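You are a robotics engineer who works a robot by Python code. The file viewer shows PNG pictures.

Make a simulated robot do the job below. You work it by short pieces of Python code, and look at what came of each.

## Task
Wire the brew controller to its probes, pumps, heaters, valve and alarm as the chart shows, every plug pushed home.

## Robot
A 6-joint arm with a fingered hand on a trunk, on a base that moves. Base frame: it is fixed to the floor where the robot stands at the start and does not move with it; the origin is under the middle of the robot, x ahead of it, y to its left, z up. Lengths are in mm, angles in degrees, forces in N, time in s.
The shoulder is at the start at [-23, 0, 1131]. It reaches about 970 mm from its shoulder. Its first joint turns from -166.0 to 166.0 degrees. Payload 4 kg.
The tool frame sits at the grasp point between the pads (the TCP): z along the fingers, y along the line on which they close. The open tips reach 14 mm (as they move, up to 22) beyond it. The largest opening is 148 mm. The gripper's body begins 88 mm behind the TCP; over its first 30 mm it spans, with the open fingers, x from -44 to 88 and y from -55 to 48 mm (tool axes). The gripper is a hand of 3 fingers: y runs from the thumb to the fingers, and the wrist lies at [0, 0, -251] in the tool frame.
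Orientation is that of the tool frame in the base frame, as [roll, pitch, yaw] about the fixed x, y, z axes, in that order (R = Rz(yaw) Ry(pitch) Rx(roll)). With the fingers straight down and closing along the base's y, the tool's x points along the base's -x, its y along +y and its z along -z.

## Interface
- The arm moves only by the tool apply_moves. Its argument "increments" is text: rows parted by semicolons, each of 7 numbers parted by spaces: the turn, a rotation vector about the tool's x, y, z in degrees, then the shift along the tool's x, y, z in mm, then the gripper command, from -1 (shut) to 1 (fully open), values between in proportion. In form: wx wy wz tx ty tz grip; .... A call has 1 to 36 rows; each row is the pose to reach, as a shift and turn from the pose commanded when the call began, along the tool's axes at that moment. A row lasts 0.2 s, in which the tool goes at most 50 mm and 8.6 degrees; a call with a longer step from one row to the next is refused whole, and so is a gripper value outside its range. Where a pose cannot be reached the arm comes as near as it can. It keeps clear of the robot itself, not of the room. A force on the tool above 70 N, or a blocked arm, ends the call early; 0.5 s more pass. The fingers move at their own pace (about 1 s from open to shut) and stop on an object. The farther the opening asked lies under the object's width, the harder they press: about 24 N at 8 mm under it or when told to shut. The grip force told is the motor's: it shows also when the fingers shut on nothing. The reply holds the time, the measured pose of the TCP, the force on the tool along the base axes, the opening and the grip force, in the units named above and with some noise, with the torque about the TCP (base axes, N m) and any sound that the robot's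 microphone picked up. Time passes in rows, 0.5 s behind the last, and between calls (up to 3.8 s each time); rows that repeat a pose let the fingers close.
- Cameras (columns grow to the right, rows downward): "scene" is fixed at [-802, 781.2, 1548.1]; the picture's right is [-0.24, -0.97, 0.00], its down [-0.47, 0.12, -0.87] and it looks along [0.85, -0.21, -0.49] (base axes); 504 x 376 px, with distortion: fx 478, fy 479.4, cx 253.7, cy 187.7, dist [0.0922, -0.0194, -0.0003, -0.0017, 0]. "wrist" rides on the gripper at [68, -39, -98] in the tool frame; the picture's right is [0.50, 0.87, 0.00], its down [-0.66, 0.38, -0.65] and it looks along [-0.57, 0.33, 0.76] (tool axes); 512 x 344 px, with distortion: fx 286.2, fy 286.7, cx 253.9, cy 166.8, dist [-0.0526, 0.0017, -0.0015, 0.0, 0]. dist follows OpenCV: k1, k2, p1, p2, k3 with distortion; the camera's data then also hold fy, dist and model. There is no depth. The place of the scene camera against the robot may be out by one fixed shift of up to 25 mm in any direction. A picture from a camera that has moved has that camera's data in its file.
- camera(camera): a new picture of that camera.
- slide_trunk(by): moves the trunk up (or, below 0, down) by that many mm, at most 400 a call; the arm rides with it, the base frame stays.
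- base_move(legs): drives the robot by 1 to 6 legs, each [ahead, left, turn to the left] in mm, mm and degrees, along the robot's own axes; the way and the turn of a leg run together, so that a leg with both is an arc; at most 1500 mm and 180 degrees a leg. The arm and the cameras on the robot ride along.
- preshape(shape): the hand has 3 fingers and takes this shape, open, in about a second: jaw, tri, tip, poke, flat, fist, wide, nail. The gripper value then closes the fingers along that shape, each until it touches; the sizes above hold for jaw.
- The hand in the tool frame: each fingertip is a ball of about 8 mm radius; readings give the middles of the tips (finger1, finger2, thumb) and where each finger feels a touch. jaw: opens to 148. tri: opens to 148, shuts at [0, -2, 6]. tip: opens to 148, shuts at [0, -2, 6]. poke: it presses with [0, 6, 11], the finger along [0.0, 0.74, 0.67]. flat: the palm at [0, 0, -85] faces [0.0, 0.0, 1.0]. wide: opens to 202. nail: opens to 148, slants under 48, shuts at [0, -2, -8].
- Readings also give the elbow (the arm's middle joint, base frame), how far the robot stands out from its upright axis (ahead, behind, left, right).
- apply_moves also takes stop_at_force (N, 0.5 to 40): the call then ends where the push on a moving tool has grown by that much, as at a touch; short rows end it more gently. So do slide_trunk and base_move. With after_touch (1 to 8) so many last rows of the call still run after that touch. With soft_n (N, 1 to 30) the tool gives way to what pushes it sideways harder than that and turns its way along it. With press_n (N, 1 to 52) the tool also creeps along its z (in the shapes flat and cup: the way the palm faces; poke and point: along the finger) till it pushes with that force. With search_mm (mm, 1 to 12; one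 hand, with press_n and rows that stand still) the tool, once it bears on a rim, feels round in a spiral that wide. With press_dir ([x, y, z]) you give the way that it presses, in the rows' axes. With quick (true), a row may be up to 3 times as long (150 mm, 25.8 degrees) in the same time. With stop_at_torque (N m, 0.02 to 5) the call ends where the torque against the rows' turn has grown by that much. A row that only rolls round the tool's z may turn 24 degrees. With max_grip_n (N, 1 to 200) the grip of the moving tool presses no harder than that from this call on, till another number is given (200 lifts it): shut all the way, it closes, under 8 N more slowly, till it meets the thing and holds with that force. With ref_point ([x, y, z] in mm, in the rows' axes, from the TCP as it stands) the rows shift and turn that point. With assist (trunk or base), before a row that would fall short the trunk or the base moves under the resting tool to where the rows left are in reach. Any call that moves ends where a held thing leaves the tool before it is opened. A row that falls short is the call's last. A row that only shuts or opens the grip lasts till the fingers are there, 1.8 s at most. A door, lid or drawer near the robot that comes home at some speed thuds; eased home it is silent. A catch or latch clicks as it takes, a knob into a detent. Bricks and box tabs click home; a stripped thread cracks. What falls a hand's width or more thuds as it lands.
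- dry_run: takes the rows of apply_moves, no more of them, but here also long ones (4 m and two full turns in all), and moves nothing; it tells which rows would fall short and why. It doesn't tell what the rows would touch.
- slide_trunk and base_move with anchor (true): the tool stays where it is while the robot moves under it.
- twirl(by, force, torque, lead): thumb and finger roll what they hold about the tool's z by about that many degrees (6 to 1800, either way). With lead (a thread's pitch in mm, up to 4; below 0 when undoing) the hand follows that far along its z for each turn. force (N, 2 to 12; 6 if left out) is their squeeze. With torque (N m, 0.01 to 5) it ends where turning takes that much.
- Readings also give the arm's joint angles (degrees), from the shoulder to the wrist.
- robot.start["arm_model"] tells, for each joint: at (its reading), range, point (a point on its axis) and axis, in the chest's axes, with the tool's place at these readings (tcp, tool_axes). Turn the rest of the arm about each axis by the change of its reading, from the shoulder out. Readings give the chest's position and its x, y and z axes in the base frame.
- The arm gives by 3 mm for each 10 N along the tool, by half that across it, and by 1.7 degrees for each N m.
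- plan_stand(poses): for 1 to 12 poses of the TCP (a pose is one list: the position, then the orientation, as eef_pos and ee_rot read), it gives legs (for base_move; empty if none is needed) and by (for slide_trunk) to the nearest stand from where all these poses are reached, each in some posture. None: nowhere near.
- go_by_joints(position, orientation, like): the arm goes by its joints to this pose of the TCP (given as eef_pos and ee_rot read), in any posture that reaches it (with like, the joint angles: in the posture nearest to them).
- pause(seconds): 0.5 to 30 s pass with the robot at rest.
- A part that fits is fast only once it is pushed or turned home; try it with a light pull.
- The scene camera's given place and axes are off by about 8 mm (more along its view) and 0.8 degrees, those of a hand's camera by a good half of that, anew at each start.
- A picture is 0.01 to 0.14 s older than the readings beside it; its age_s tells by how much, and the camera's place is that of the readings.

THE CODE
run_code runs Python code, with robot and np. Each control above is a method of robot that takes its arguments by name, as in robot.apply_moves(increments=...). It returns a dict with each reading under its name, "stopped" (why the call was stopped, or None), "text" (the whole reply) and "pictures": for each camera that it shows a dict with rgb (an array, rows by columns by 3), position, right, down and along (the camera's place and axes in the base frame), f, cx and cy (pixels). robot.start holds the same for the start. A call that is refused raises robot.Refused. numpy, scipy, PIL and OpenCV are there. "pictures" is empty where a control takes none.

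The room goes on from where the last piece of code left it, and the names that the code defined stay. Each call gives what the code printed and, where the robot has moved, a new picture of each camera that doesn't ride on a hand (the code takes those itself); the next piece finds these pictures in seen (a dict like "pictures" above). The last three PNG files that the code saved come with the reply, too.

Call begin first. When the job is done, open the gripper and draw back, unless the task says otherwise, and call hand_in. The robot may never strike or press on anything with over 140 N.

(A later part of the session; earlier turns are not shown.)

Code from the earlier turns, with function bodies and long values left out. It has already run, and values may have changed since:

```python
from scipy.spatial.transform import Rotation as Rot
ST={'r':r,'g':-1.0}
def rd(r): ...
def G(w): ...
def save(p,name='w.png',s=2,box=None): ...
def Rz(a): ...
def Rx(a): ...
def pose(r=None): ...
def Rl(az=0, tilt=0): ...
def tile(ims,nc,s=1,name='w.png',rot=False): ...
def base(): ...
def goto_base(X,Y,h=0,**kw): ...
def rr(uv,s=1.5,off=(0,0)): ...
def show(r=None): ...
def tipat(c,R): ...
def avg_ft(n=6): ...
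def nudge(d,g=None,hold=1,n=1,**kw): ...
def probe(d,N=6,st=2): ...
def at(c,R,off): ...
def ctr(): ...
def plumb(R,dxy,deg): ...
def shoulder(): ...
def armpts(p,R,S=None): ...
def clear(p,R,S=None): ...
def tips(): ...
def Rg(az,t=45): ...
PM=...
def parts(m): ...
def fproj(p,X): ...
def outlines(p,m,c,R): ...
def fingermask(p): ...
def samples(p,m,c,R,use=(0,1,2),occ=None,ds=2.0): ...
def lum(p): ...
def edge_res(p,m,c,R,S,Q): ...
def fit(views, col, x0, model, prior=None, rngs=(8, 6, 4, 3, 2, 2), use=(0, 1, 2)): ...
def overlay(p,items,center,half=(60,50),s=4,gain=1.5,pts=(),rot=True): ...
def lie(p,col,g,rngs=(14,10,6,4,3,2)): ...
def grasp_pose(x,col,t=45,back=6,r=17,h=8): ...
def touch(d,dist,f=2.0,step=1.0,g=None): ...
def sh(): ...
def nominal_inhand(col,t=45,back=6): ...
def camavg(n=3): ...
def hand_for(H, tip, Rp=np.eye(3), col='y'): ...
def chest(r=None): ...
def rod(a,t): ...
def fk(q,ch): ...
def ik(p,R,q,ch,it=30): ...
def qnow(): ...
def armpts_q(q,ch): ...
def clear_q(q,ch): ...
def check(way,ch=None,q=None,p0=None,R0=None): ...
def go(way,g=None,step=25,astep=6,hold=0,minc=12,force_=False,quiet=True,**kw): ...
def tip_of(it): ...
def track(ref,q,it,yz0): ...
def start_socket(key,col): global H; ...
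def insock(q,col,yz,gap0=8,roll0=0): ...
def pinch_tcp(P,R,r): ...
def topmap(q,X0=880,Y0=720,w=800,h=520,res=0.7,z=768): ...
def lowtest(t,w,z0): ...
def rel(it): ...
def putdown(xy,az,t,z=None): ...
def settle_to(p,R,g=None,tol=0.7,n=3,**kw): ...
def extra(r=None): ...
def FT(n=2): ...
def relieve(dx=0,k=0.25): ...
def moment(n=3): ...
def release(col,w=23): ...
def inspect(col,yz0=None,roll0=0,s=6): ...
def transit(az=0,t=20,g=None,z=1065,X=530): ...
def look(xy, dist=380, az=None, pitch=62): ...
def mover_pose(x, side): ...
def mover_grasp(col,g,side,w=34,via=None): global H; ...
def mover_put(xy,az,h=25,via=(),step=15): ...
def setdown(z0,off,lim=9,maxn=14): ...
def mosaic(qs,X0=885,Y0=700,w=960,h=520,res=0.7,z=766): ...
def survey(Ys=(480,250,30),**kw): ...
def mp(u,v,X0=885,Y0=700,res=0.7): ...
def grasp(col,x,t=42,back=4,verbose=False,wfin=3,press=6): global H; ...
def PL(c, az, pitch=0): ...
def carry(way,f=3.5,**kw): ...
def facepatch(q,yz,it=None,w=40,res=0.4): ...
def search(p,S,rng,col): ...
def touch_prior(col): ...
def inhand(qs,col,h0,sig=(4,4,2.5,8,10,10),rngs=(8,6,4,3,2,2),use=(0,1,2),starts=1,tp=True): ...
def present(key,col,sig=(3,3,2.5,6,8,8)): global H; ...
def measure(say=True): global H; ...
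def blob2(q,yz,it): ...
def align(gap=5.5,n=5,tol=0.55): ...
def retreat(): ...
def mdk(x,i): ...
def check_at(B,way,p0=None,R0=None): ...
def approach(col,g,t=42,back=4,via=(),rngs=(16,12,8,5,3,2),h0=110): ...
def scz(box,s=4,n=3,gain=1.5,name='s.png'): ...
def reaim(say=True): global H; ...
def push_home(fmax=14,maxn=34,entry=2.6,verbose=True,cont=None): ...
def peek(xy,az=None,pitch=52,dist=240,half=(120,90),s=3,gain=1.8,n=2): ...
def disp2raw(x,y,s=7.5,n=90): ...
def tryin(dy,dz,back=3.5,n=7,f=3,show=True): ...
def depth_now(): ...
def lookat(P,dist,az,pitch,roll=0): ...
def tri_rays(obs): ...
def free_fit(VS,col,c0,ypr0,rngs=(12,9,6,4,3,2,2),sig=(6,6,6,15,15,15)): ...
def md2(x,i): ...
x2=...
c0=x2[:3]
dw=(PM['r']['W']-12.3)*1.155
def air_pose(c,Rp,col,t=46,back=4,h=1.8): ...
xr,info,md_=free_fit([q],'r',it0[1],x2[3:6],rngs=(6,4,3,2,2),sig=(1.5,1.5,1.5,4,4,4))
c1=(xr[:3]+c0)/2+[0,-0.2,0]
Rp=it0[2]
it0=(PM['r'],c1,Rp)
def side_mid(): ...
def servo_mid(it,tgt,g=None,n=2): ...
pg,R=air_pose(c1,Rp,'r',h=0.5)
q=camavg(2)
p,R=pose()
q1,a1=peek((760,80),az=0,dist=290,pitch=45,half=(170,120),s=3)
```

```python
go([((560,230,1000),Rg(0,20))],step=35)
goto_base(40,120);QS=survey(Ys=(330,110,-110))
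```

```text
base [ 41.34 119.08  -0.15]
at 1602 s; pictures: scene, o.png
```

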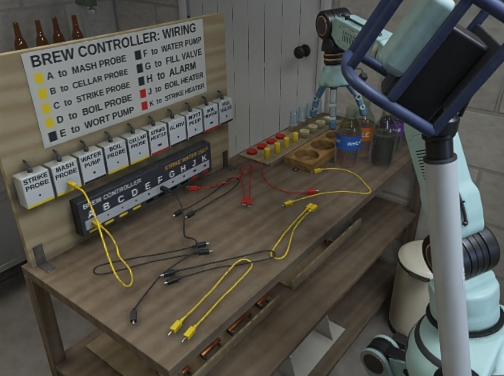

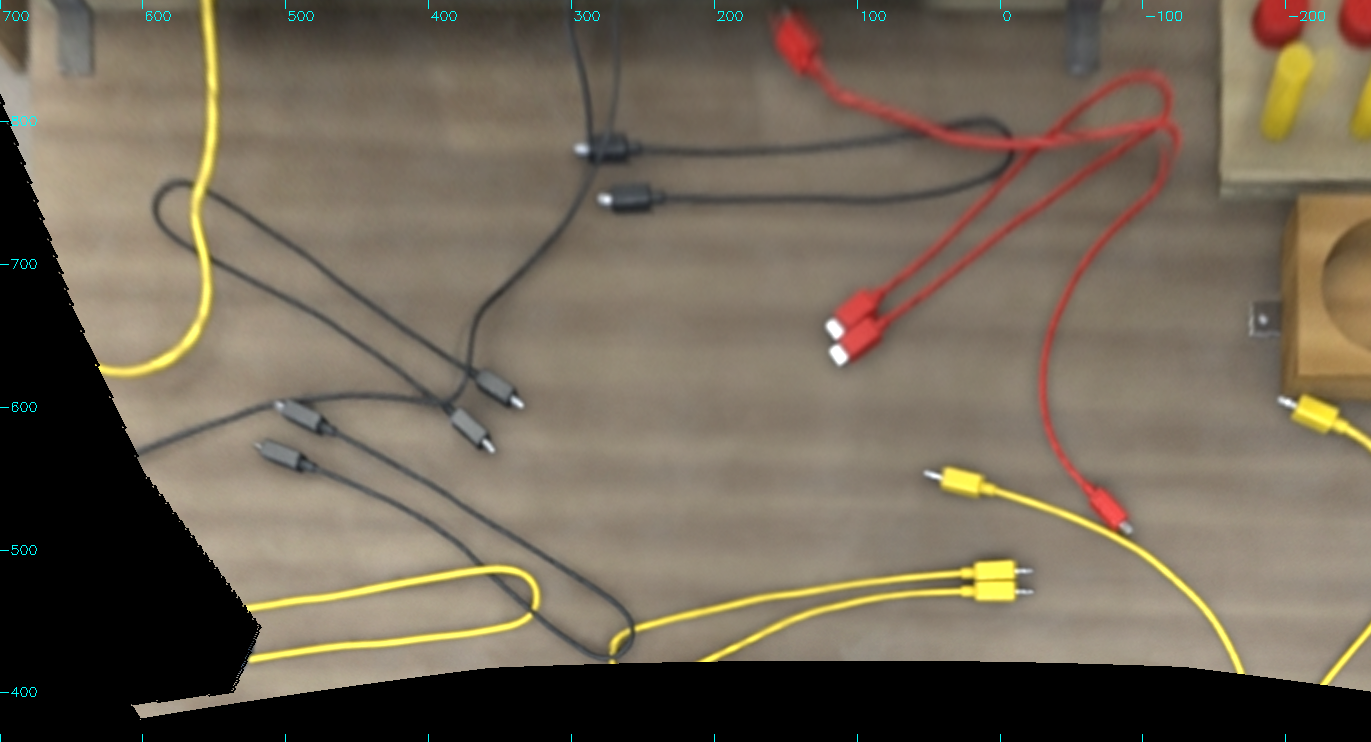

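```python
RFLAT=dict(PM['r']);RSIDE=dict(RFLAT,W=RFLAT['H'],H=RFLAT['W'],pw=8.01,ph=12)
PM['r']=RSIDE
g0=np.array([528,-76,-140.]);pg,R=mover_pose(g0,-1)
go([(pg+[0,0,120],R),(pg+[0,0,45],R)],g=G(70),hold=2,quiet=False)
q=camavg(3);x,info,it=lie(q,'r',g0);print(x,info)
save(overlay(q,[it],it[1],(100,80),4),s=1.2)
```

```text
{'air': 247, 'amber': 382, 'stout': 495, 'pale': 281, 'wheat': 177, 'panel': 254, 'table': 65, 'lim': 12, 'j6': 64, 'err': np.float64(0.2), 'q': array([24., 16., 87.,  6., 65., 24.])}
[ 527.76  -75.59 -137.17] {'n': 62, 'inl': 0.97, 'mad': 0.18, 'sd': array([0.14, 0.14, 0.22])}
at 1606 s; pictures: scene, w.png
```

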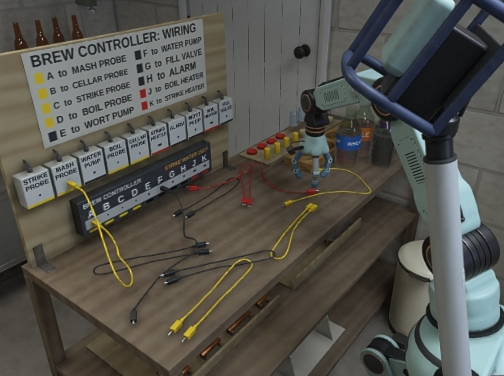

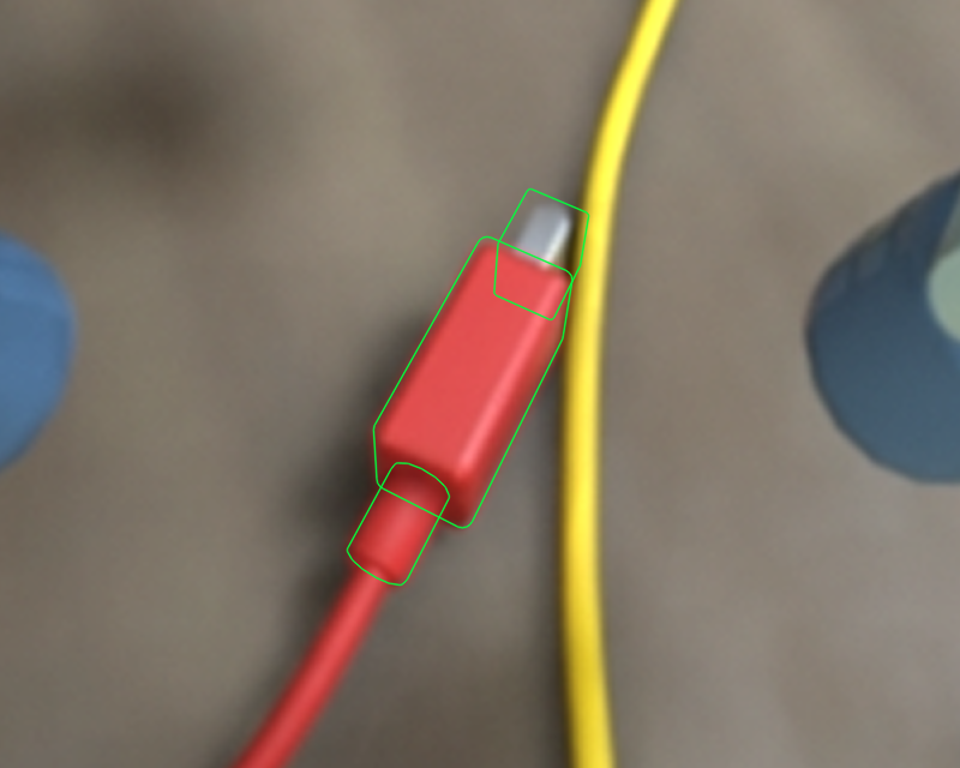

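```python
pg,R=mover_pose(x,-1);pg=pg+[0,0,3.5]
go([(pg+[0,0,16],R)],g=G(36),step=8,hold=3,stop_at_force=3)
e=pg-pose()[0];e[2]=-8;nudge(e,n=2,hold=1,stop_at_force=3)
touch([0,0,-1],pose()[0][2]-pg[2],1.5);rel(it)
nudge([0,0,0.3],g=G(22),hold=2);nudge([0,0,0],g=G(10),hold=4);rel(it)
p,Rm=pose();H=(Rm.T@(it[1]-p),Rm.T@it[2])
nudge([0,0,25],n=5,hold=2);sh()
q=camavg(2);save(overlay(q,[(PM['r'],q['tcp']+q['R']@H[0],q['R']@H[1])],q['tcp']+[0,0,-8],(100,80),4),s=1)
```

```text
tips [array([-20.8,  15.9,   5.8]), array([21.9, 15.2,  6. ]), array([  0.3, -22.9,   5.8])] touch [None, None, None] F [-0.1  0.2 -0.4] w 36.7 0.1
  tips [array([-8.8,  9.8,  8.8]), array([8. , 9. , 9.7]), array([  0.4, -12.5,   8.2])] touch [array([-5.6,  6.6,  5.8]), array([8.3, 3.1, 8.7]), array([ 1.1, -7.2,  7.8])] F [-0.13  0.01 -0.03] w 19.4 22.1
p [530.37 -78.12 805.2 ] F [-0.28 -0.01 -0.12] w 19.6 23.8 [[9.3, 7.0, 3.0], [-7.5, 6.0, 3.6], [0.0, -15.2, 3.6]] [[5.5, 3.7, 6.0], [-7.4, 0.5, 2.7], [-1.6, -10.8, 4.2]] {}
at 1616 s; pictures: scene, w.png
```

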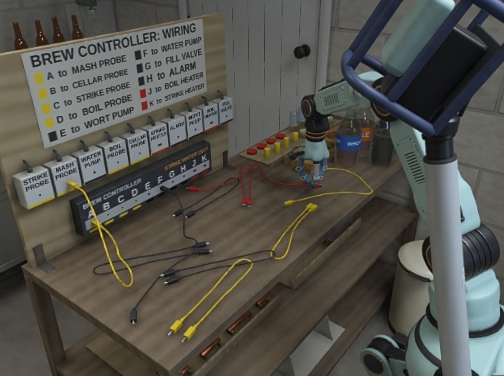

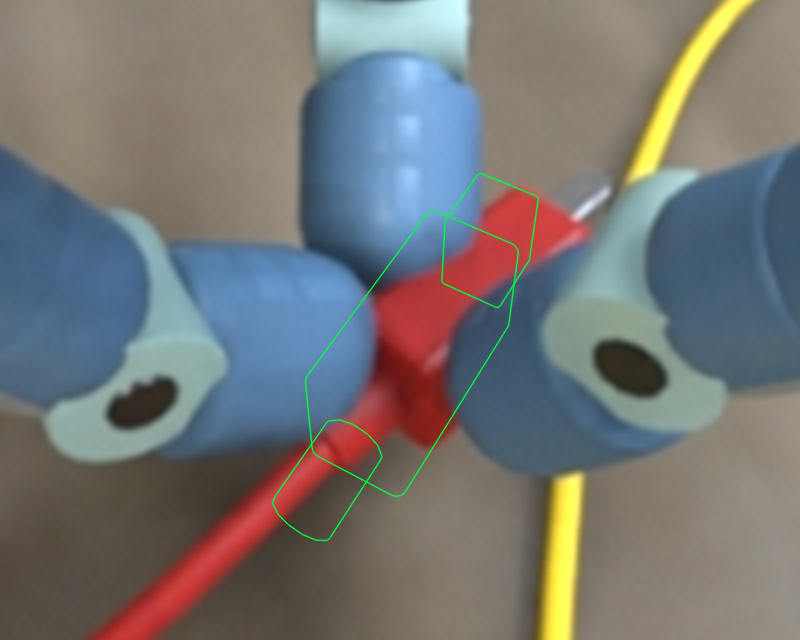

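```python
q=camavg(2);H2,info,it=inhand(q,'r',(H[0]+H[1]@np.array([6,0,1]),H[1]@Rz(-20)),sig=(4,4,3,8,8,10),rngs=(12,8,6,4,3,2),starts=4,tp=False,use=(0,2));print(info,Rot.from_matrix(it[2]).as_euler('ZYX',degrees=True));H=H2
save(overlay(q,[it],q['tcp']+[0,0,-8],(70,60),4),s=1)
p,R=pose()
carry([((540,-50,900),R),((560,0,1060),Rl(-95,0))],quiet=False);sh()
r=rd(robot.slide_trunk(by=130,stop_at_force=4));print(r['stopped']);sh()
scz((150,60,400,260),4)
```

```text
{'n': 20, 'inl': 0.83, 'mad': 0.04, 'sd': array([0.85, 1.2 , 2.39, 2.47, 5.45, 2.6 ]), 'x': array([ 2.21, -3.1 , -0.29,  0.2 ,  0.29,  5.51])} [-151.66    0.4     0.28]
{'air': 256, 'amber': 390, 'stout': 503, 'pale': 289, 'wheat': 186, 'panel': 224, 'table': 73, 'lim': 8, 'j6': 65, 'err': np.float64(0.0), 'q': array([ 16.,  18.,  43.,   4., 106.,  21.])}
p [ 561.81   -1.13 1059.9 ] F [-0.07  0.56 -0.2 ] w 19.9 23.8 [[9.5, 5.7, 3.0], [-9.2, 5.4, 3.3], [0.0, -15.2, 3.6]] [[7.0, 2.7, 7.4], [-7.6, 0.9, 4.2], [-1.1, -11.0, 4.0]] {}
None
p [ 560.34   -1.39 1189.1 ] F [ 0.66 -0.13  0.  ] w 20.5 24.1 [[8.5, 6.2, 2.7], [-9.7, 5.0, 3.4], [-0.5, -13.9, 3.0]] [[5.5, 2.4, 8.0], [-7.9, 1.3, 4.9], [-0.5, -10.1, 4.0]] {}
at 1636 s; pictures: scene, w.png, s.png
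```

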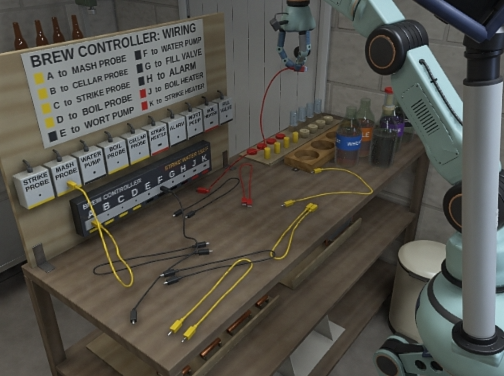

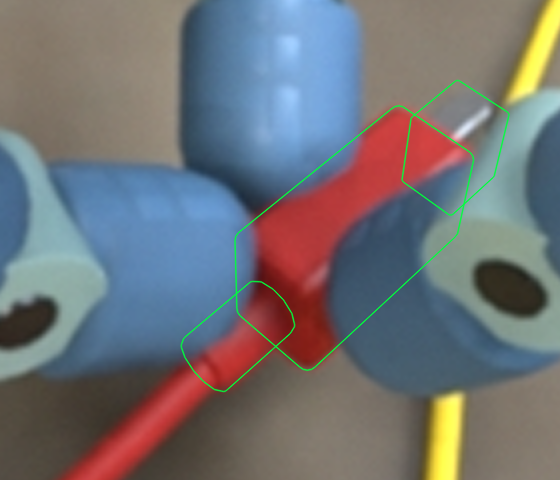

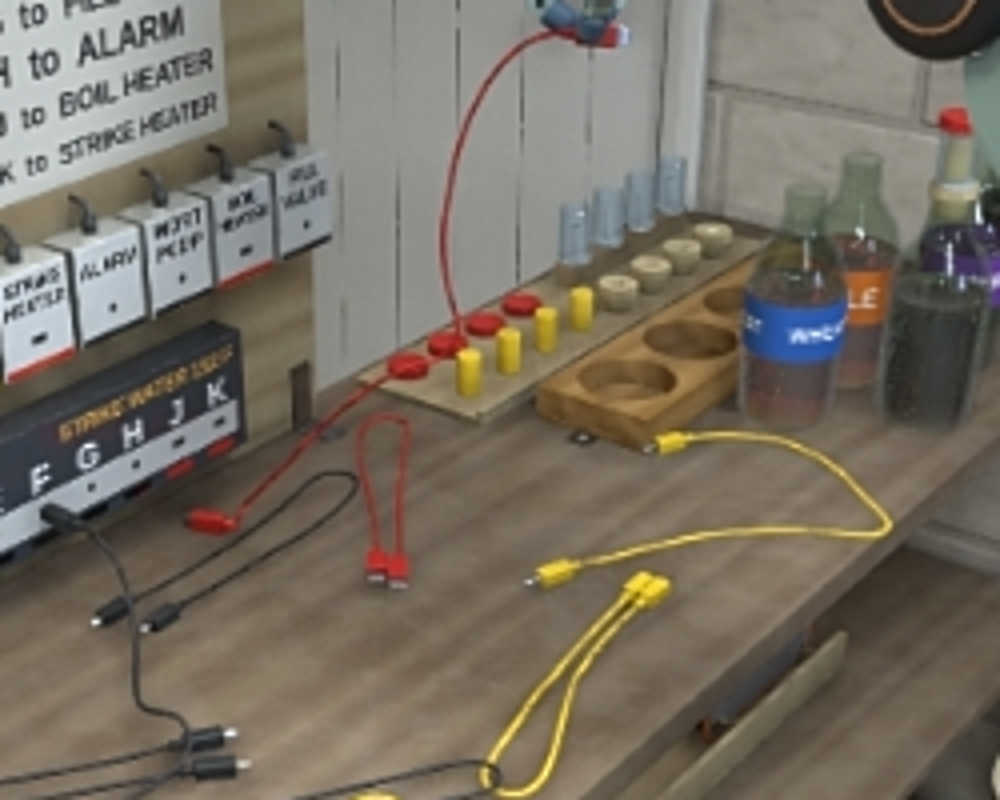

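```python
r=rd(robot.slide_trunk(by=160,stop_at_force=4));print(r['stopped']);sh()
robot.pause(seconds=2)
scz((150,20,400,260),4)
```

```text
None
p [ 559.18   -0.12 1346.2 ] F [-0.12  0.34 -0.6 ] w 19.6 16.5 [[9.2, 5.2, 3.4], [-7.0, 4.2, 3.3], [-0.7, -12.9, 2.8]] [[7.9, 1.3, 10.3], [-7.9, 0.8, 10.4], [-0.6, -8.8, 5.7]] {'out of reach, approached as far as the arm can': 'row 1'}
at 1649 s; pictures: scene, s.png
```

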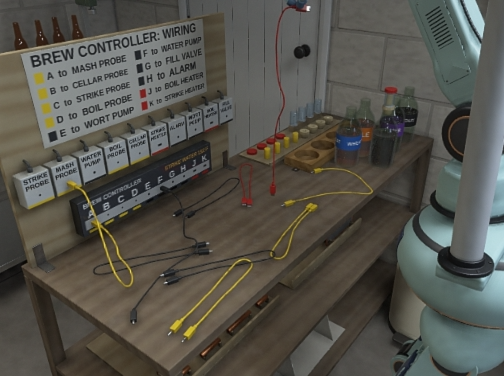

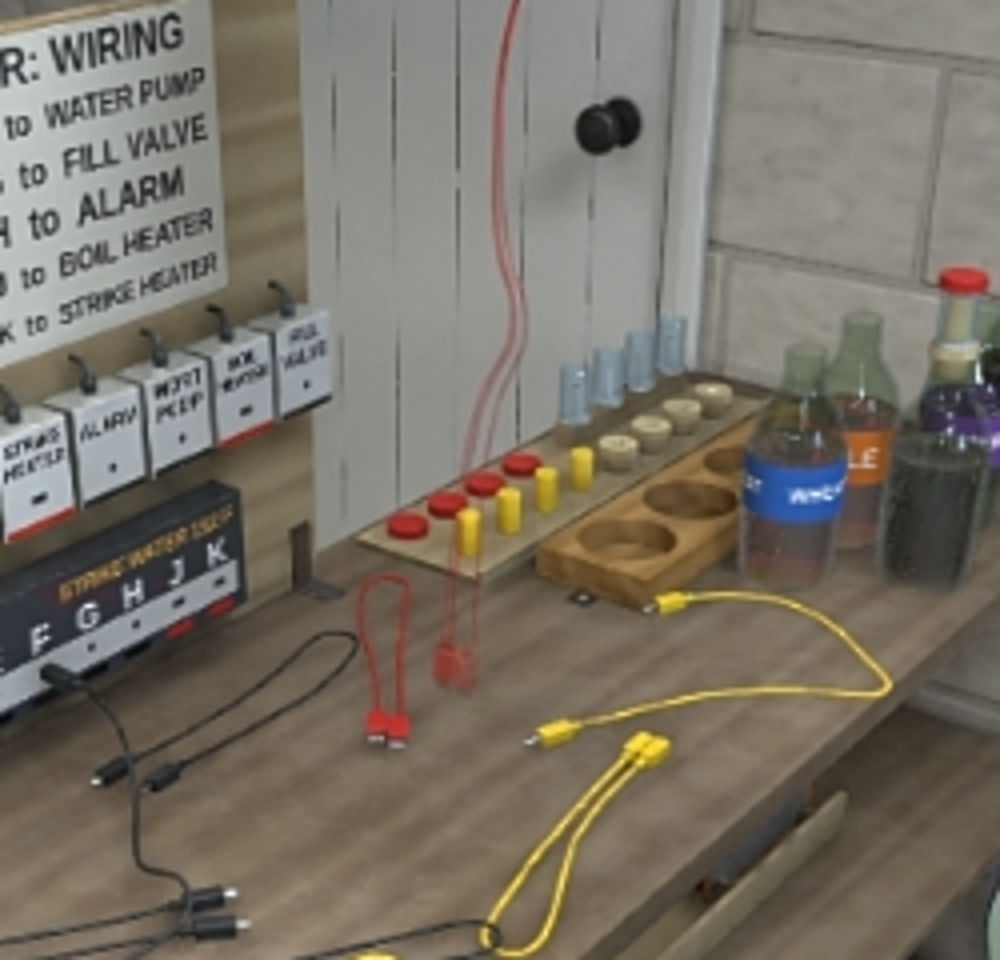

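```python
p,R=pose()
carry([((610,-85,1325),R)]);robot.pause(seconds=6);sh()
r=rd(robot.slide_trunk(by=-40));p,R=pose();carry([(p+[-40,0,-15],R)])
r=rd(robot.slide_trunk(by=-110));p,R=pose();carry([(p+[-60,0,-10],R)]);sh()
scz((150,40,400,260),4,n=1)
```

```text
Traceback (most recent call last):
  File "code179", line 2, in <module>
    carry([((610,-85,1325),R)]);robot.pause(seconds=6);sh()
    ~~~~~^^^^^^^^^^^^^^^^^^^^^^
  File "code108", line 7, in carry
    r=go(way,step=12,astep=4,stop_at_force=f,**kw)
  File "code66", line 31, in go
    if (bad or not t.startswith('every row')) and not force_: raise RuntimeError(str((w,t)))
                                                              ^^^^^^^^^^^^^^^^^^^^^^^^^^^^^^
RuntimeError: ({'air': 437, 'amber': 564, 'stout': 655, 'pale': 484, 'wheat': 422, 'panel': 182, 'table': 528, 'lim': -4, 'j6': 104, 'err': np.float64(21.8), 'q': array([ 21.,  48.,   9.,   2., 119.,  15.])}, 'would fall short: row 1 (row 1: joint 5 at its end (1 is at the shoulder); short by 17.0 mm and 0.0 degrees; no clear posture reaches the last pose from here; it does with the base 100.0 mm ahead and 0.0 to the left; it does with the tool turned by [22.0, -20.0, 0.0] degrees about the base axes; with assist the robot looks for a place from which the rows are in reach)')
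at 1653 s; pictures: scene
```

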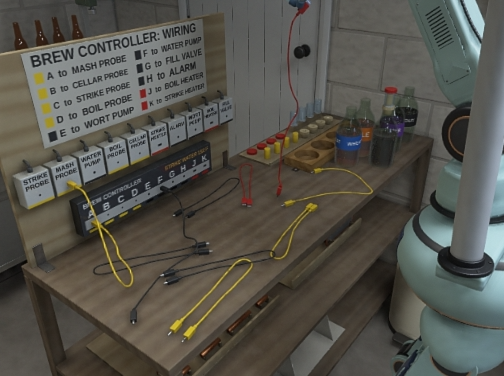

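```python
b=base();goto_base(b[0]+50,b[1]-85);robot.pause(seconds=6);sh();print(shoulder())
r=rd(robot.slide_trunk(by=-50));p,R=pose();carry([(p+[-40,0,-15],R)])
r=rd(robot.slide_trunk(by=-110));p,R=pose();carry([(p+[-60,0,-10],R)]);sh();print(shoulder())
scz((150,40,400,260),4,n=1)
```

```text
base [95.91 34.36 -0.05]
p [ 609.69  -87.   1344.7 ] F [ 0.55 -0.43 -0.6 ] w 17.8 13.9 [[5.8, 1.4, -0.5], [-6.1, 5.3, 0.4], [0.2, -10.9, 3.5]] [None, None, [-2.4, -8.3, 8.9]] {}
[  85.99   33.7  1167.56]
p [ 510.1   -85.62 1160.8 ] F [0.19 0.74 0.4 ] w 17.8 13.6 [[5.8, 1.4, -0.5], [-6.1, 5.3, 0.4], [0.2, -10.9, 3.5]] [None, None, [-2.9, -8.5, 7.6]] {}
[  54.97   34.84 1006.68]
at 1670 s; pictures: scene, s.png
```

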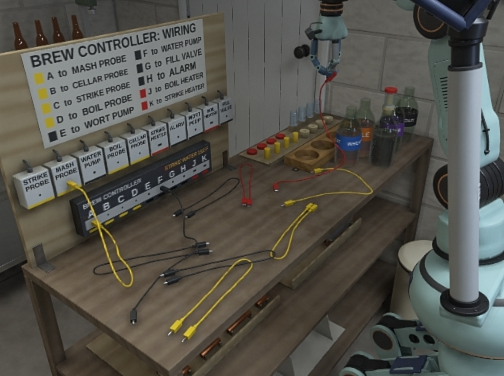

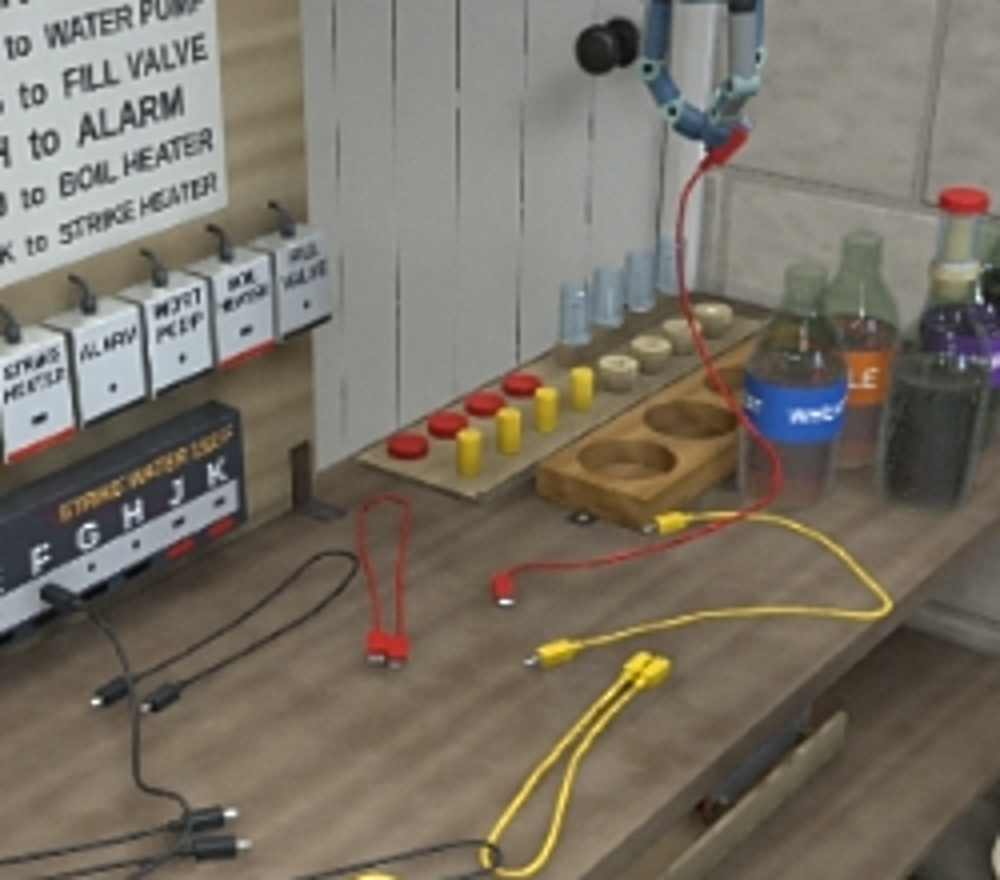

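```python
r=rd(robot.slide_trunk(by=-125));print(shoulder());sh()
carry([((470,-50,980),Rl(-140,0)),((480,40,900),Rl(-200,0)),((545,150,830),Rl(-222,0))],quiet=False);sh()
q=camavg(2);save(overlay(q,[],q['tcp']+[0,0,-8],(100,80),4),s=1)
scz((150,130,400,300),4,n=1)
```

```text
[ 75.08  34.02 875.36]
p [ 511.53  -86.22 1036.2 ] F [0.51 0.49 0.7 ] w 17.8 13.6 [[5.8, 1.4, -0.5], [-6.1, 5.3, 0.4], [0.2, -10.9, 3.5]] [None, None, [-2.6, -9.4, 7.9]] {}
{'air': 263, 'amber': 409, 'stout': 515, 'pale': 319, 'wheat': 225, 'panel': 222, 'table': 75, 'lim': -7, 'j6': 61, 'err': np.float64(0.2), 'q': array([-16.,   6.,  99.,  -4.,  61., 180.])}
Traceback (most recent call last):
  File "code181", line 2, in <module>
    carry([((470,-50,980),Rl(-140,0)),((480,40,900),Rl(-200,0)),((545,150,830),Rl(-222,0))],quiet=False);sh()
    ~~~~~^^^^^^^^^^^^^^^^^^^^^^^^^^^^^^^^^^^^^^^^^^^^^^^^^^^^^^^^^^^^^^^^^^^^^^^^^^^^^^^^^^^^^^^^^^^^^^^
  File "code108", line 7, in carry
    r=go(way,step=12,astep=4,stop_at_force=f,**kw)
  File "code66", line 31, in go
    if (bad or not t.startswith('every row')) and not force_: raise RuntimeError(str((w,t)))
                                                              ^^^^^^^^^^^^^^^^^^^^^^^^^^^^^^
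RuntimeError: ({'air': 263, 'amber': 409, 'stout': 515, 'pale': 319, 'wheat': 225, 'panel': 222, 'table': 75, 'lim': -7, 'j6': 61, 'err': np.float64(0.2), 'q': array([-16.,   6.,  99.,  -4.,  61., 180.])}, 'would fall short: row 4 (row 4: joint 6 at its end (1 is at the shoulder); short by 26.0 mm and 4.0 degrees; no clear posture reaches the last pose from here; it does with the base 71.0 mm ahead and 71.0 to the left; it does with the tool turned by [3.0, -15.0, 0.0] degrees about the base axes; with assist the robot looks for a place from which the rows are in reach)')
at 1672 s; pictures: scene
```

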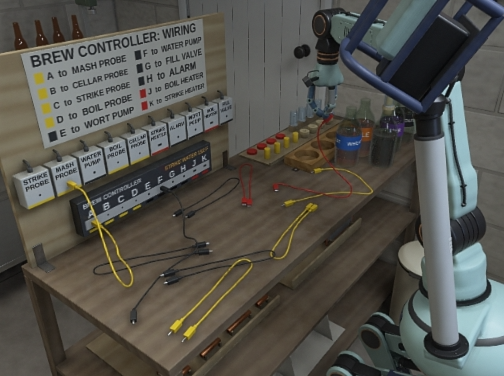

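```python
carry([((470,-50,980),Rl(-140,0)),((480,40,900),Rl(-190,0)),((545,150,830),Rl(-206,0))],quiet=False);sh()
q=camavg(2);save(overlay(q,[],q['tcp']+[0,0,-8],(100,80),4),s=1)
scz((150,130,400,300),4,n=1)
```

```text
{'air': 263, 'amber': 409, 'stout': 515, 'pale': 319, 'wheat': 225, 'panel': 209, 'table': 75, 'lim': 8, 'j6': 61, 'err': np.float64(0.3), 'q': array([-16.,   6.,  99.,  -4.,  61., 164.])}
p [545.54 151.64 830.6 ] F [0.55 0.71 0.1 ] w 17.8 9.6 [[5.7, 2.5, -0.3], [-5.7, 6.0, 1.7], [0.2, -10.9, 3.5]] [None, None, [-2.2, -8.6, 8.6]] {}
at 1687 s; pictures: scene, w.png, s.png
```

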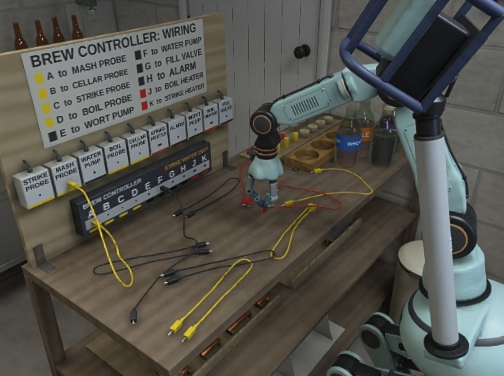

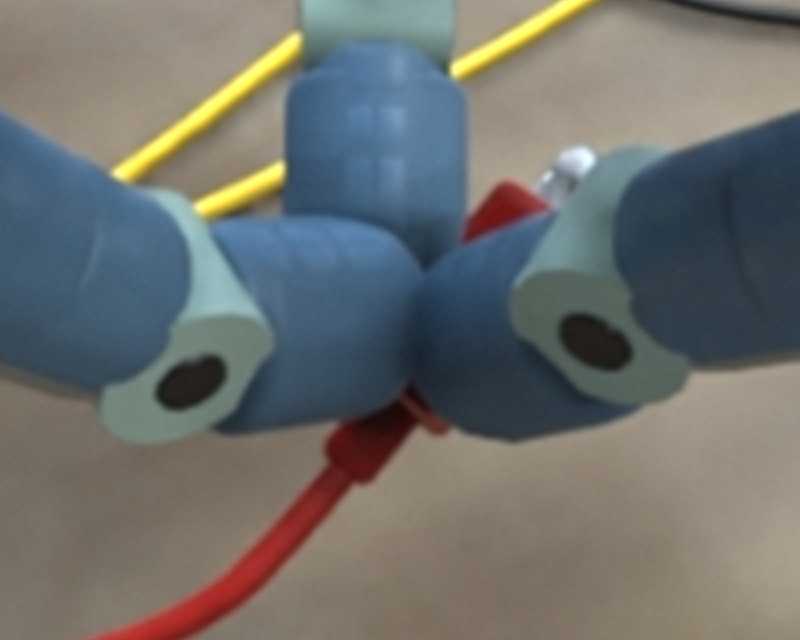

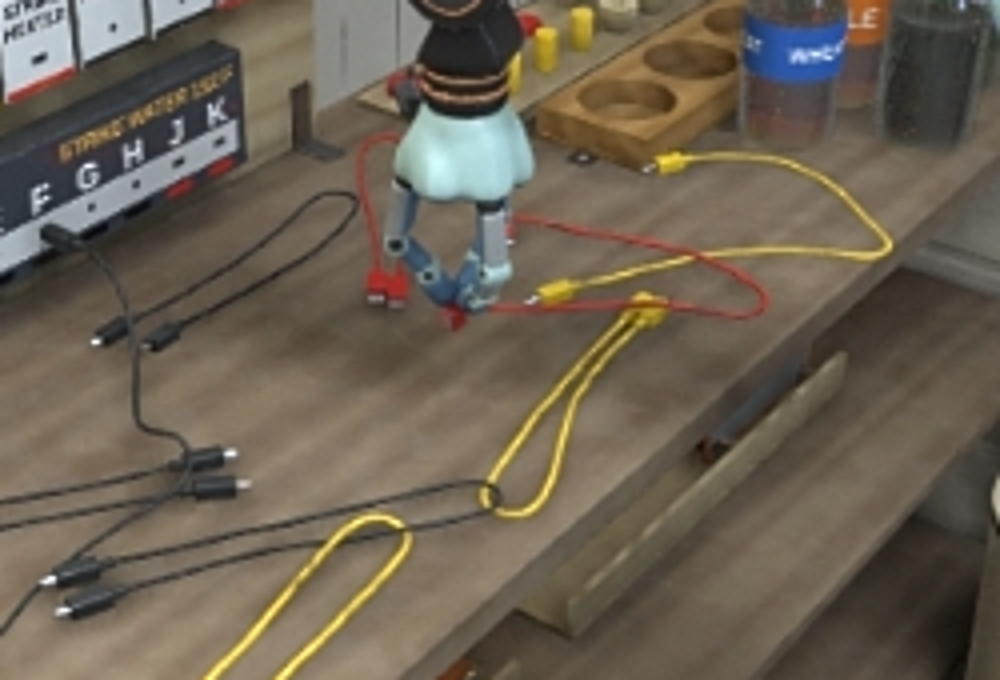

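```python
p,R=pose();ax=Rz(118)[:,0];R2=Rot.from_rotvec(-ax*np.radians(44)).as_matrix()@R;print(R2[:,2])
go([((560,150,800),R2)],step=8,astep=4,stop_at_force=2,quiet=False)
touch([0,0,-1],26,1.2);sh()
nudge([0,0,2],g=G(26),hold=3);nudge([-10,-5,25],n=3);nudge([0,0,50],n=2,g=1)
PM['r']=RFLAT
go([((520,60,1000),Rl(-100,0)),((500,60,1040),Rl(0,0))],step=35,astep=8)
goto_base(40,120);QS=survey(Ys=(330,110,-110))
```

```text
[ 0.62  0.33 -0.72]
{'air': 372, 'amber': 515, 'stout': 622, 'pale': 432, 'wheat': 334, 'panel': 216, 'table': 30, 'lim': 9, 'j6': 11, 'err': np.float64(0.1), 'q': array([ -7.,  -4., 135., 114.,  15.,  43.])}
STOPPED: stopped in row 11: the held thing left the tool; the commanded pose is now the measured one
p [556.98 148.64 778.3 ] F [-0.2 -0.1 -0.5] w 8.9 0.1 [[11.2, 6.0, 6.2], [-10.7, 6.0, 5.8], [0.0, -12.7, 6.0]] None {}
Traceback (most recent call last):
  File "code183", line 6, in <module>
    go([((520,60,1000),Rl(-100,0)),((500,60,1040),Rl(0,0))],step=35,astep=8)
    ~~^^^^^^^^^^^^^^^^^^^^^^^^^^^^^^^^^^^^^^^^^^^^^^^^^^^^^^^^^^^^^^^^^^^^^^
  File "code66", line 31, in go
    if (bad or not t.startswith('every row')) and not force_: raise RuntimeError(str((w,t)))
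                                                              ^^^^^^^^^^^^^^^^^^^^^^^^^^^^^^
RuntimeError: ({'air': 342, 'amber': 493, 'stout': 596, 'pale': 410, 'wheat': 319, 'panel': 249, 'table': 95, 'lim': 16, 'j6': 20, 'err': np.float64(0.2), 'q': array([ -5.,  -7.,  82.,  -1.,  92., -55.])}, 'would fall short: row 4 (row 4: joint 6 at its end (1 is at the shoulder); short by 9.0 mm and 126.0 degrees; another posture of the arm reaches the last pose; with assist the robot looks for a place from which the rows are in reach)')
at 1699 s; pictures: scene
```

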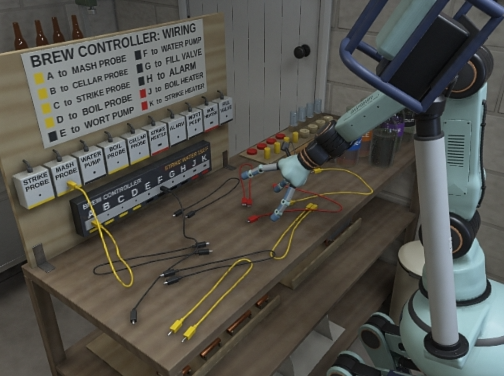

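```python
print(qnow())
go([((520,100,950),Rl(-190,0))],step=30,astep=7,quiet=False)
go([((500,60,1000),Rl(-100,0))],step=35,astep=8)
go([((500,60,1040),Rl(0,0))],step=35,astep=8)
goto_base(40,120);QS=survey(Ys=(330,110,-110))
```

```text
[ -5.7 -12.7 133.   74.8  15.3  82.3]
{'air': 371, 'amber': 521, 'stout': 626, 'pale': 440, 'wheat': 345, 'panel': 227, 'table': 101, 'lim': 18, 'j6': 20, 'err': np.float64(0.2), 'q': array([-11.,  -4.,  92.,  -3.,  78., 141.])}
base [ 39.26 121.3   -0.15]
at 1713 s; pictures: scene, o.png
```

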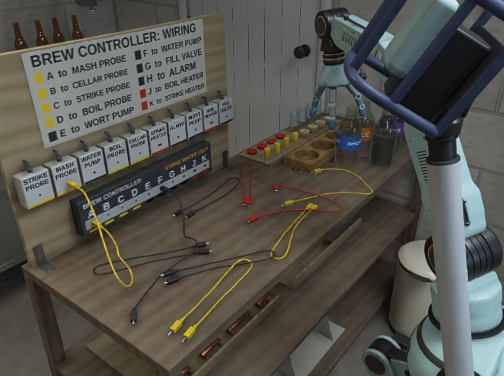

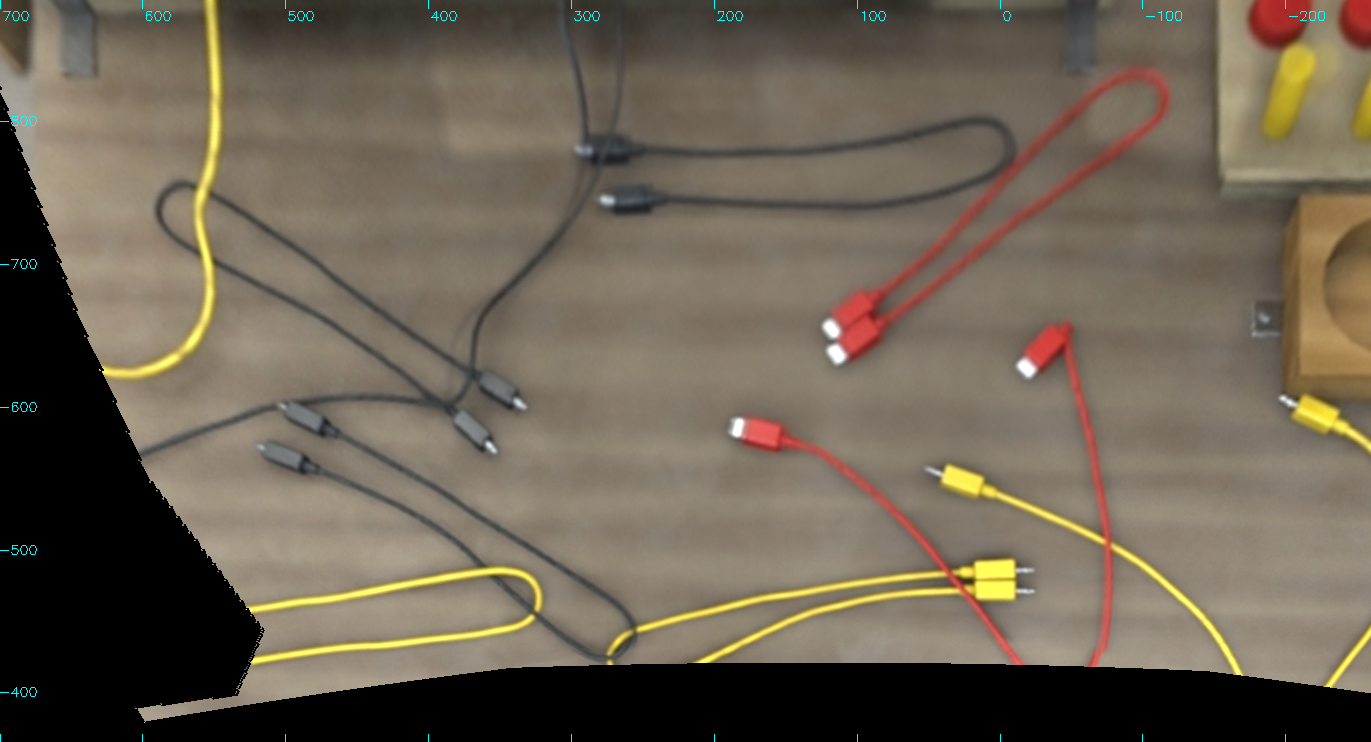

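```python
q1,a1=peek((640,-35),az=0,dist=200,half=(80,70),s=4)
q2,a2=peek((640,-35),az=70,dist=200,half=(80,70),s=4)
tile([a1,a2],2)
```

```text
at 1727 s; pictures: scene, w.png
```

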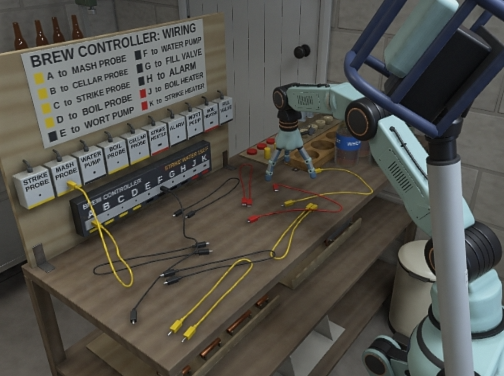

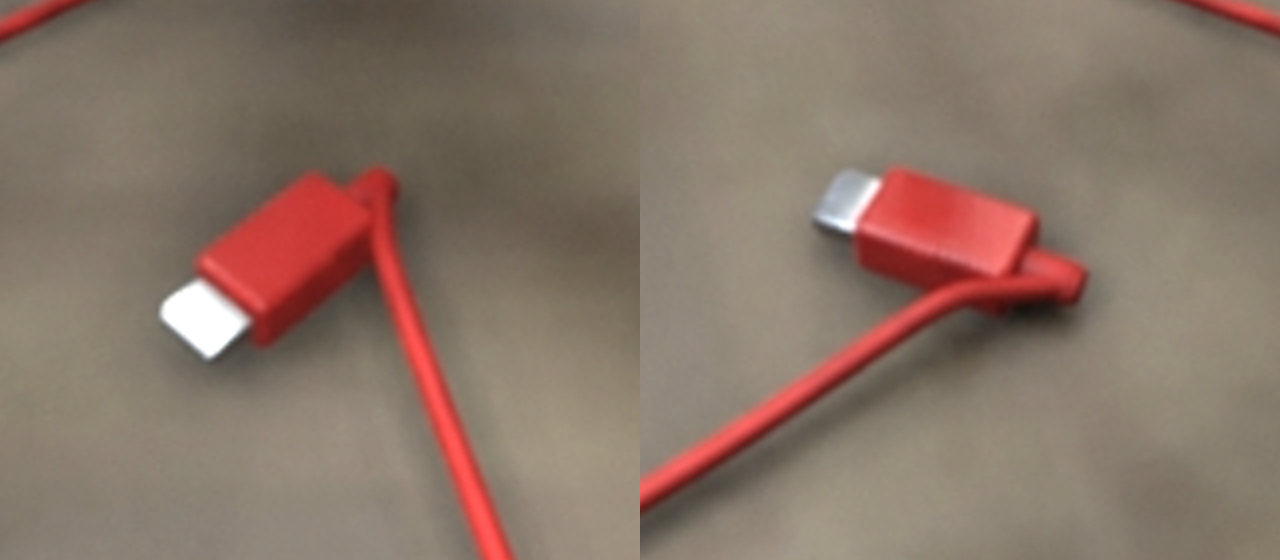

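```python
def mover_grasp(col,g,side,w=34,via=None,fwd=0,lat=0,wc=12,rngs=(14,10,6,4,3,2),minfit=0.6):
    global H
    dw=PM[col]['W']-12.3
    pg,R=mover_pose(g,side)
    go((via or [])+[(pg+[0,0,120],R),(pg+[0,0,45],R)],g=G(70),hold=2,quiet=False)
    q=camavg(2);x,info,it=lie(q,col,g,rngs);print(x,info['inl'],info['mad'])
    a0=overlay(q,[it],it[1],(70,60),4)
    if info['inl']<minfit: save(a0,s=1.5);raise RuntimeError('poor fit')
    pg,R=mover_pose(x,side);pg=pg+Rz(x[2])@np.array([fwd,lat,0])
    go([(pg+[0,0,18],R)],g=G(w),step=8,hold=3,stop_at_force=4)
    e=pg-pose()[0];e[2]=-8;nudge(e,n=2,hold=1,stop_at_force=3)
    touch([0,0,-1],14,2.0);rel(it)
    nudge([0,0,-0.5],g=G(22+dw),hold=2);nudge([0,0,-0.8],g=G(wc+dw+2),hold=4);rel(it)
    p,Rm=pose();H=(Rm.T@(it[1]-p),Rm.T@it[2])
    nudge([0,0,15],n=4,hold=2);sh()
    q=camavg(2)
    try:
        H2,info,it=inhand(q,col,H,sig=(4,3,2,8,8,10),rngs=(10,8,6,4,3,2),starts=3,tp=False,use=(0,2));print(info['x'].round(1),info['inl'],info['n'])
        if info['inl']>0.6: H=H2
    except Exception as e: print(e)
    return np.hstack([a0,overlay(q,[(PM[col],q['tcp']+q['R']@H[0],q['R']@H[1])],q['tcp']+[0,0,-8],(70,60),4)])
x=lie(q2,'r',(643,-31,140))[0];print(x)
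a=mover_grasp('r',x,+1,w=34,fwd=4,lat=-2);save(a,s=1.2)
```

```text
[639.16 -32.   136.58]
{'air': 236, 'amber': 351, 'stout': 465, 'pale': 239, 'wheat': 137, 'panel': 143, 'table': 65, 'lim': 25, 'j6': 77, 'err': np.float64(0.1), 'q': array([ 15.,  32.,  57.,   4.,  77., -62.])}
[640.45 -29.82 135.31] 0.89 0.16
  tips [array([ 27.5, -18. ,   3.1]), array([-16. , -17.6,   2.7]), array([ 6.6, 19. ,  3.1])] touch [array([ 27.5, -17.1,  -6.2]), None, None] F [-0.48 -0.13  1.  ] w 33.6 0.1
  tips [array([ 11.3, -10.5,   8.7]), array([ -1.6, -13. ,   7.1]), array([ 6.2, 11.2,  5.2])] touch [array([  8.3, -10.1,   2.3]), array([ 0.3, -8.7,  5.9]), array([5.3, 7.2, 4.6])] F [0.2  0.24 2.42] w 24.1 22.0
p [641.14 -22.13 788.5 ] F [-0.03 -0.01 -0.12] w 23.0 18.0 [[4.2, -0.3, 0.3], [-11.2, 6.9, 4.3], [0.4, -17.4, 3.8]] [[3.2, -0.7, 5.2], [-9.8, 2.1, 2.6], [-1.6, -12.3, 4.1]] {}
[ -0.6   1.4   3.9 -34.6  17.2 -21.6] 0.86 21
at 1741 s; pictures: scene, w.png
```

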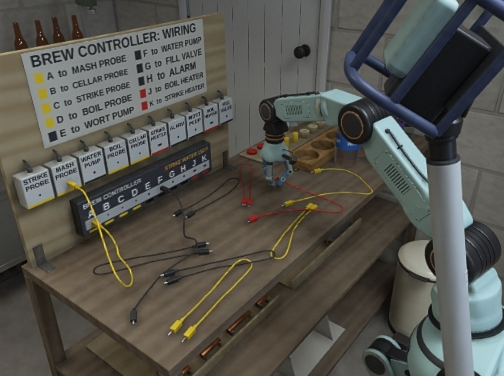

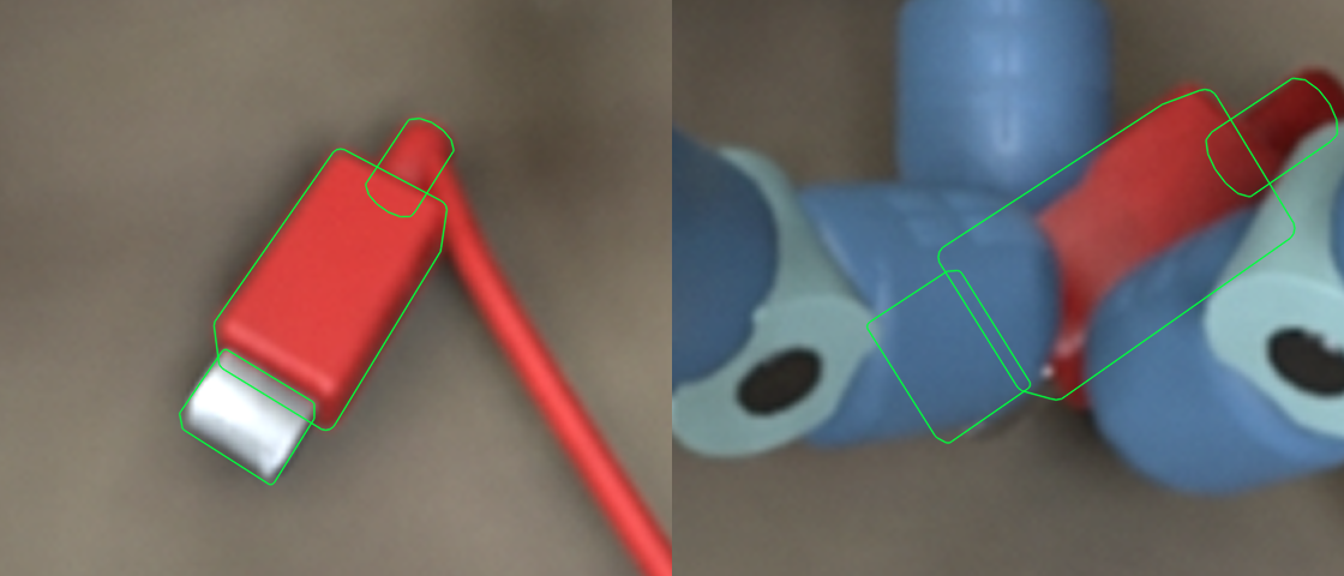

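```python
p,R=pose()
carry([((660,-30,792),Rz(-70)@R),((705,-55,795),Rz(-140)@R)],quiet=False);sh()
q=camavg(2);save(overlay(q,[],q['tcp']+[0,0,-8],(160,110),3),s=1)
```

```text
{'air': 314, 'amber': 447, 'stout': 557, 'pale': 332, 'wheat': 237, 'panel': 53, 'table': 33, 'lim': 14, 'j6': 72, 'err': np.float64(4.6), 'q': array([16., 53., 20.,  4., 93., 80.])}
Traceback (most recent call last):
  File "code187", line 2, in <module>
    carry([((660,-30,792),Rz(-70)@R),((705,-55,795),Rz(-140)@R)],quiet=False);sh()
    ~~~~~^^^^^^^^^^^^^^^^^^^^^^^^^^^^^^^^^^^^^^^^^^^^^^^^^^^^^^^^^^^^^^^^^^^^
  File "code108", line 7, in carry
    r=go(way,step=12,astep=4,stop_at_force=f,**kw)
  File "code66", line 31, in go
    if (bad or not t.startswith('every row')) and not force_: raise RuntimeError(str((w,t)))
                                                              ^^^^^^^^^^^^^^^^^^^^^^^^^^^^^^
RuntimeError: ({'air': 314, 'amber': 447, 'stout': 557, 'pale': 332, 'wheat': 237, 'panel': 53, 'table': 33, 'lim': 14, 'j6': 72, 'err': np.float64(4.6), 'q': array([16., 53., 20.,  4., 93., 80.])}, 'would fall short: row 4 (row 4: the arm is stretched; short by 4.0 mm and 4.0 degrees; the last pose is in reach with the trunk moved by 200.0 mm; with assist the robot looks for a place from which the rows are in reach)')
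at 1741 s; pictures: scene
```

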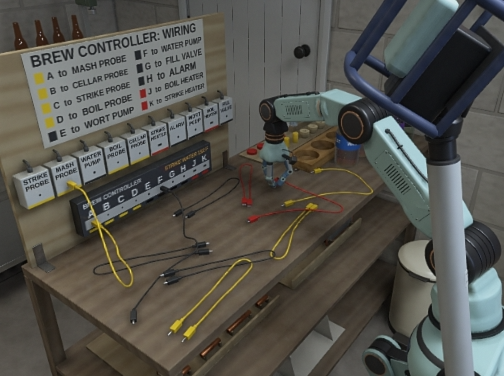

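```python
goto_base(85,60,anchor=True)
p,R=pose()
carry([((660,-30,792),Rz(-70)@R),((705,-55,795),Rz(-140)@R)],quiet=False);sh()
q=camavg(2);save(overlay(q,[],q['tcp']+[0,0,-8],(160,110),3),s=1)
```

```text
base [79.71 60.7   0.05]
{'air': 316, 'amber': 448, 'stout': 559, 'pale': 333, 'wheat': 239, 'panel': 48, 'table': 33, 'lim': 39, 'j6': 64, 'err': np.float64(0.1), 'q': array([11., 35., 56.,  3., 76., 83.])}
p [705.3  -54.68 795.4 ] F [ 0.07 -0.56  0.1 ] w 21.4 5.3 [[9.1, 4.9, 3.7], [-12.5, 8.5, 4.6], [0.6, -17.3, 4.9]] [None, [-10.2, 3.4, 4.6], [-3.3, -12.3, 5.2]] {}
at 1752 s; pictures: scene, w.png
```

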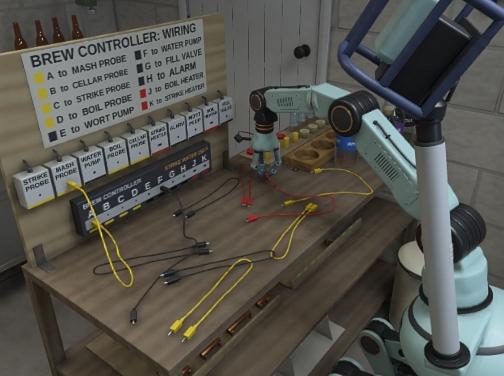

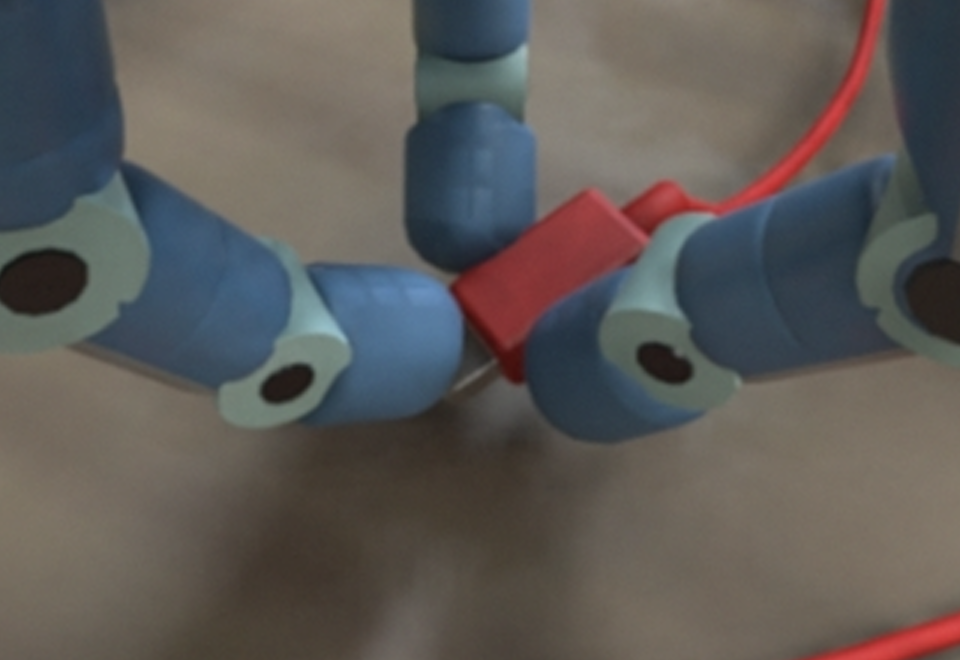

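```python
nudge([0,0,-10],n=3,stop_at_force=2);touch([0,0,-1],16,2.0);sh()
nudge([0,0,1],g=G(38),hold=3);nudge([0,0,45],n=3,hold=2)
q=camavg(2);c=q['tcp']+q['R']@np.array([-8,-8,0])
x,info,it=lie(q,'r',(c[0],c[1],-28),rngs=(24,18,12,8,5,3,2));print(x,info);save(overlay(q,[it],it[1],(160,110),3),s=1)
```

```text
p [704.12 -54.4  777.1 ] F [ 0.5  -0.01  0.8 ] w 21.7 6.7 [[7.5, 5.0, 1.7], [-12.7, 7.0, 4.0], [0.6, -17.3, 4.9]] [[8.4, -0.9, 11.6], [-9.6, 2.1, 4.2], [-3.8, -11.6, 5.2]] {}
[686.33 -59.67   4.3 ] {'n': 13, 'inl': 0.2, 'mad': 0.35, 'sd': array([0.39, 0.22, 1.07])}
at 1758 s; pictures: scene, w.png
```

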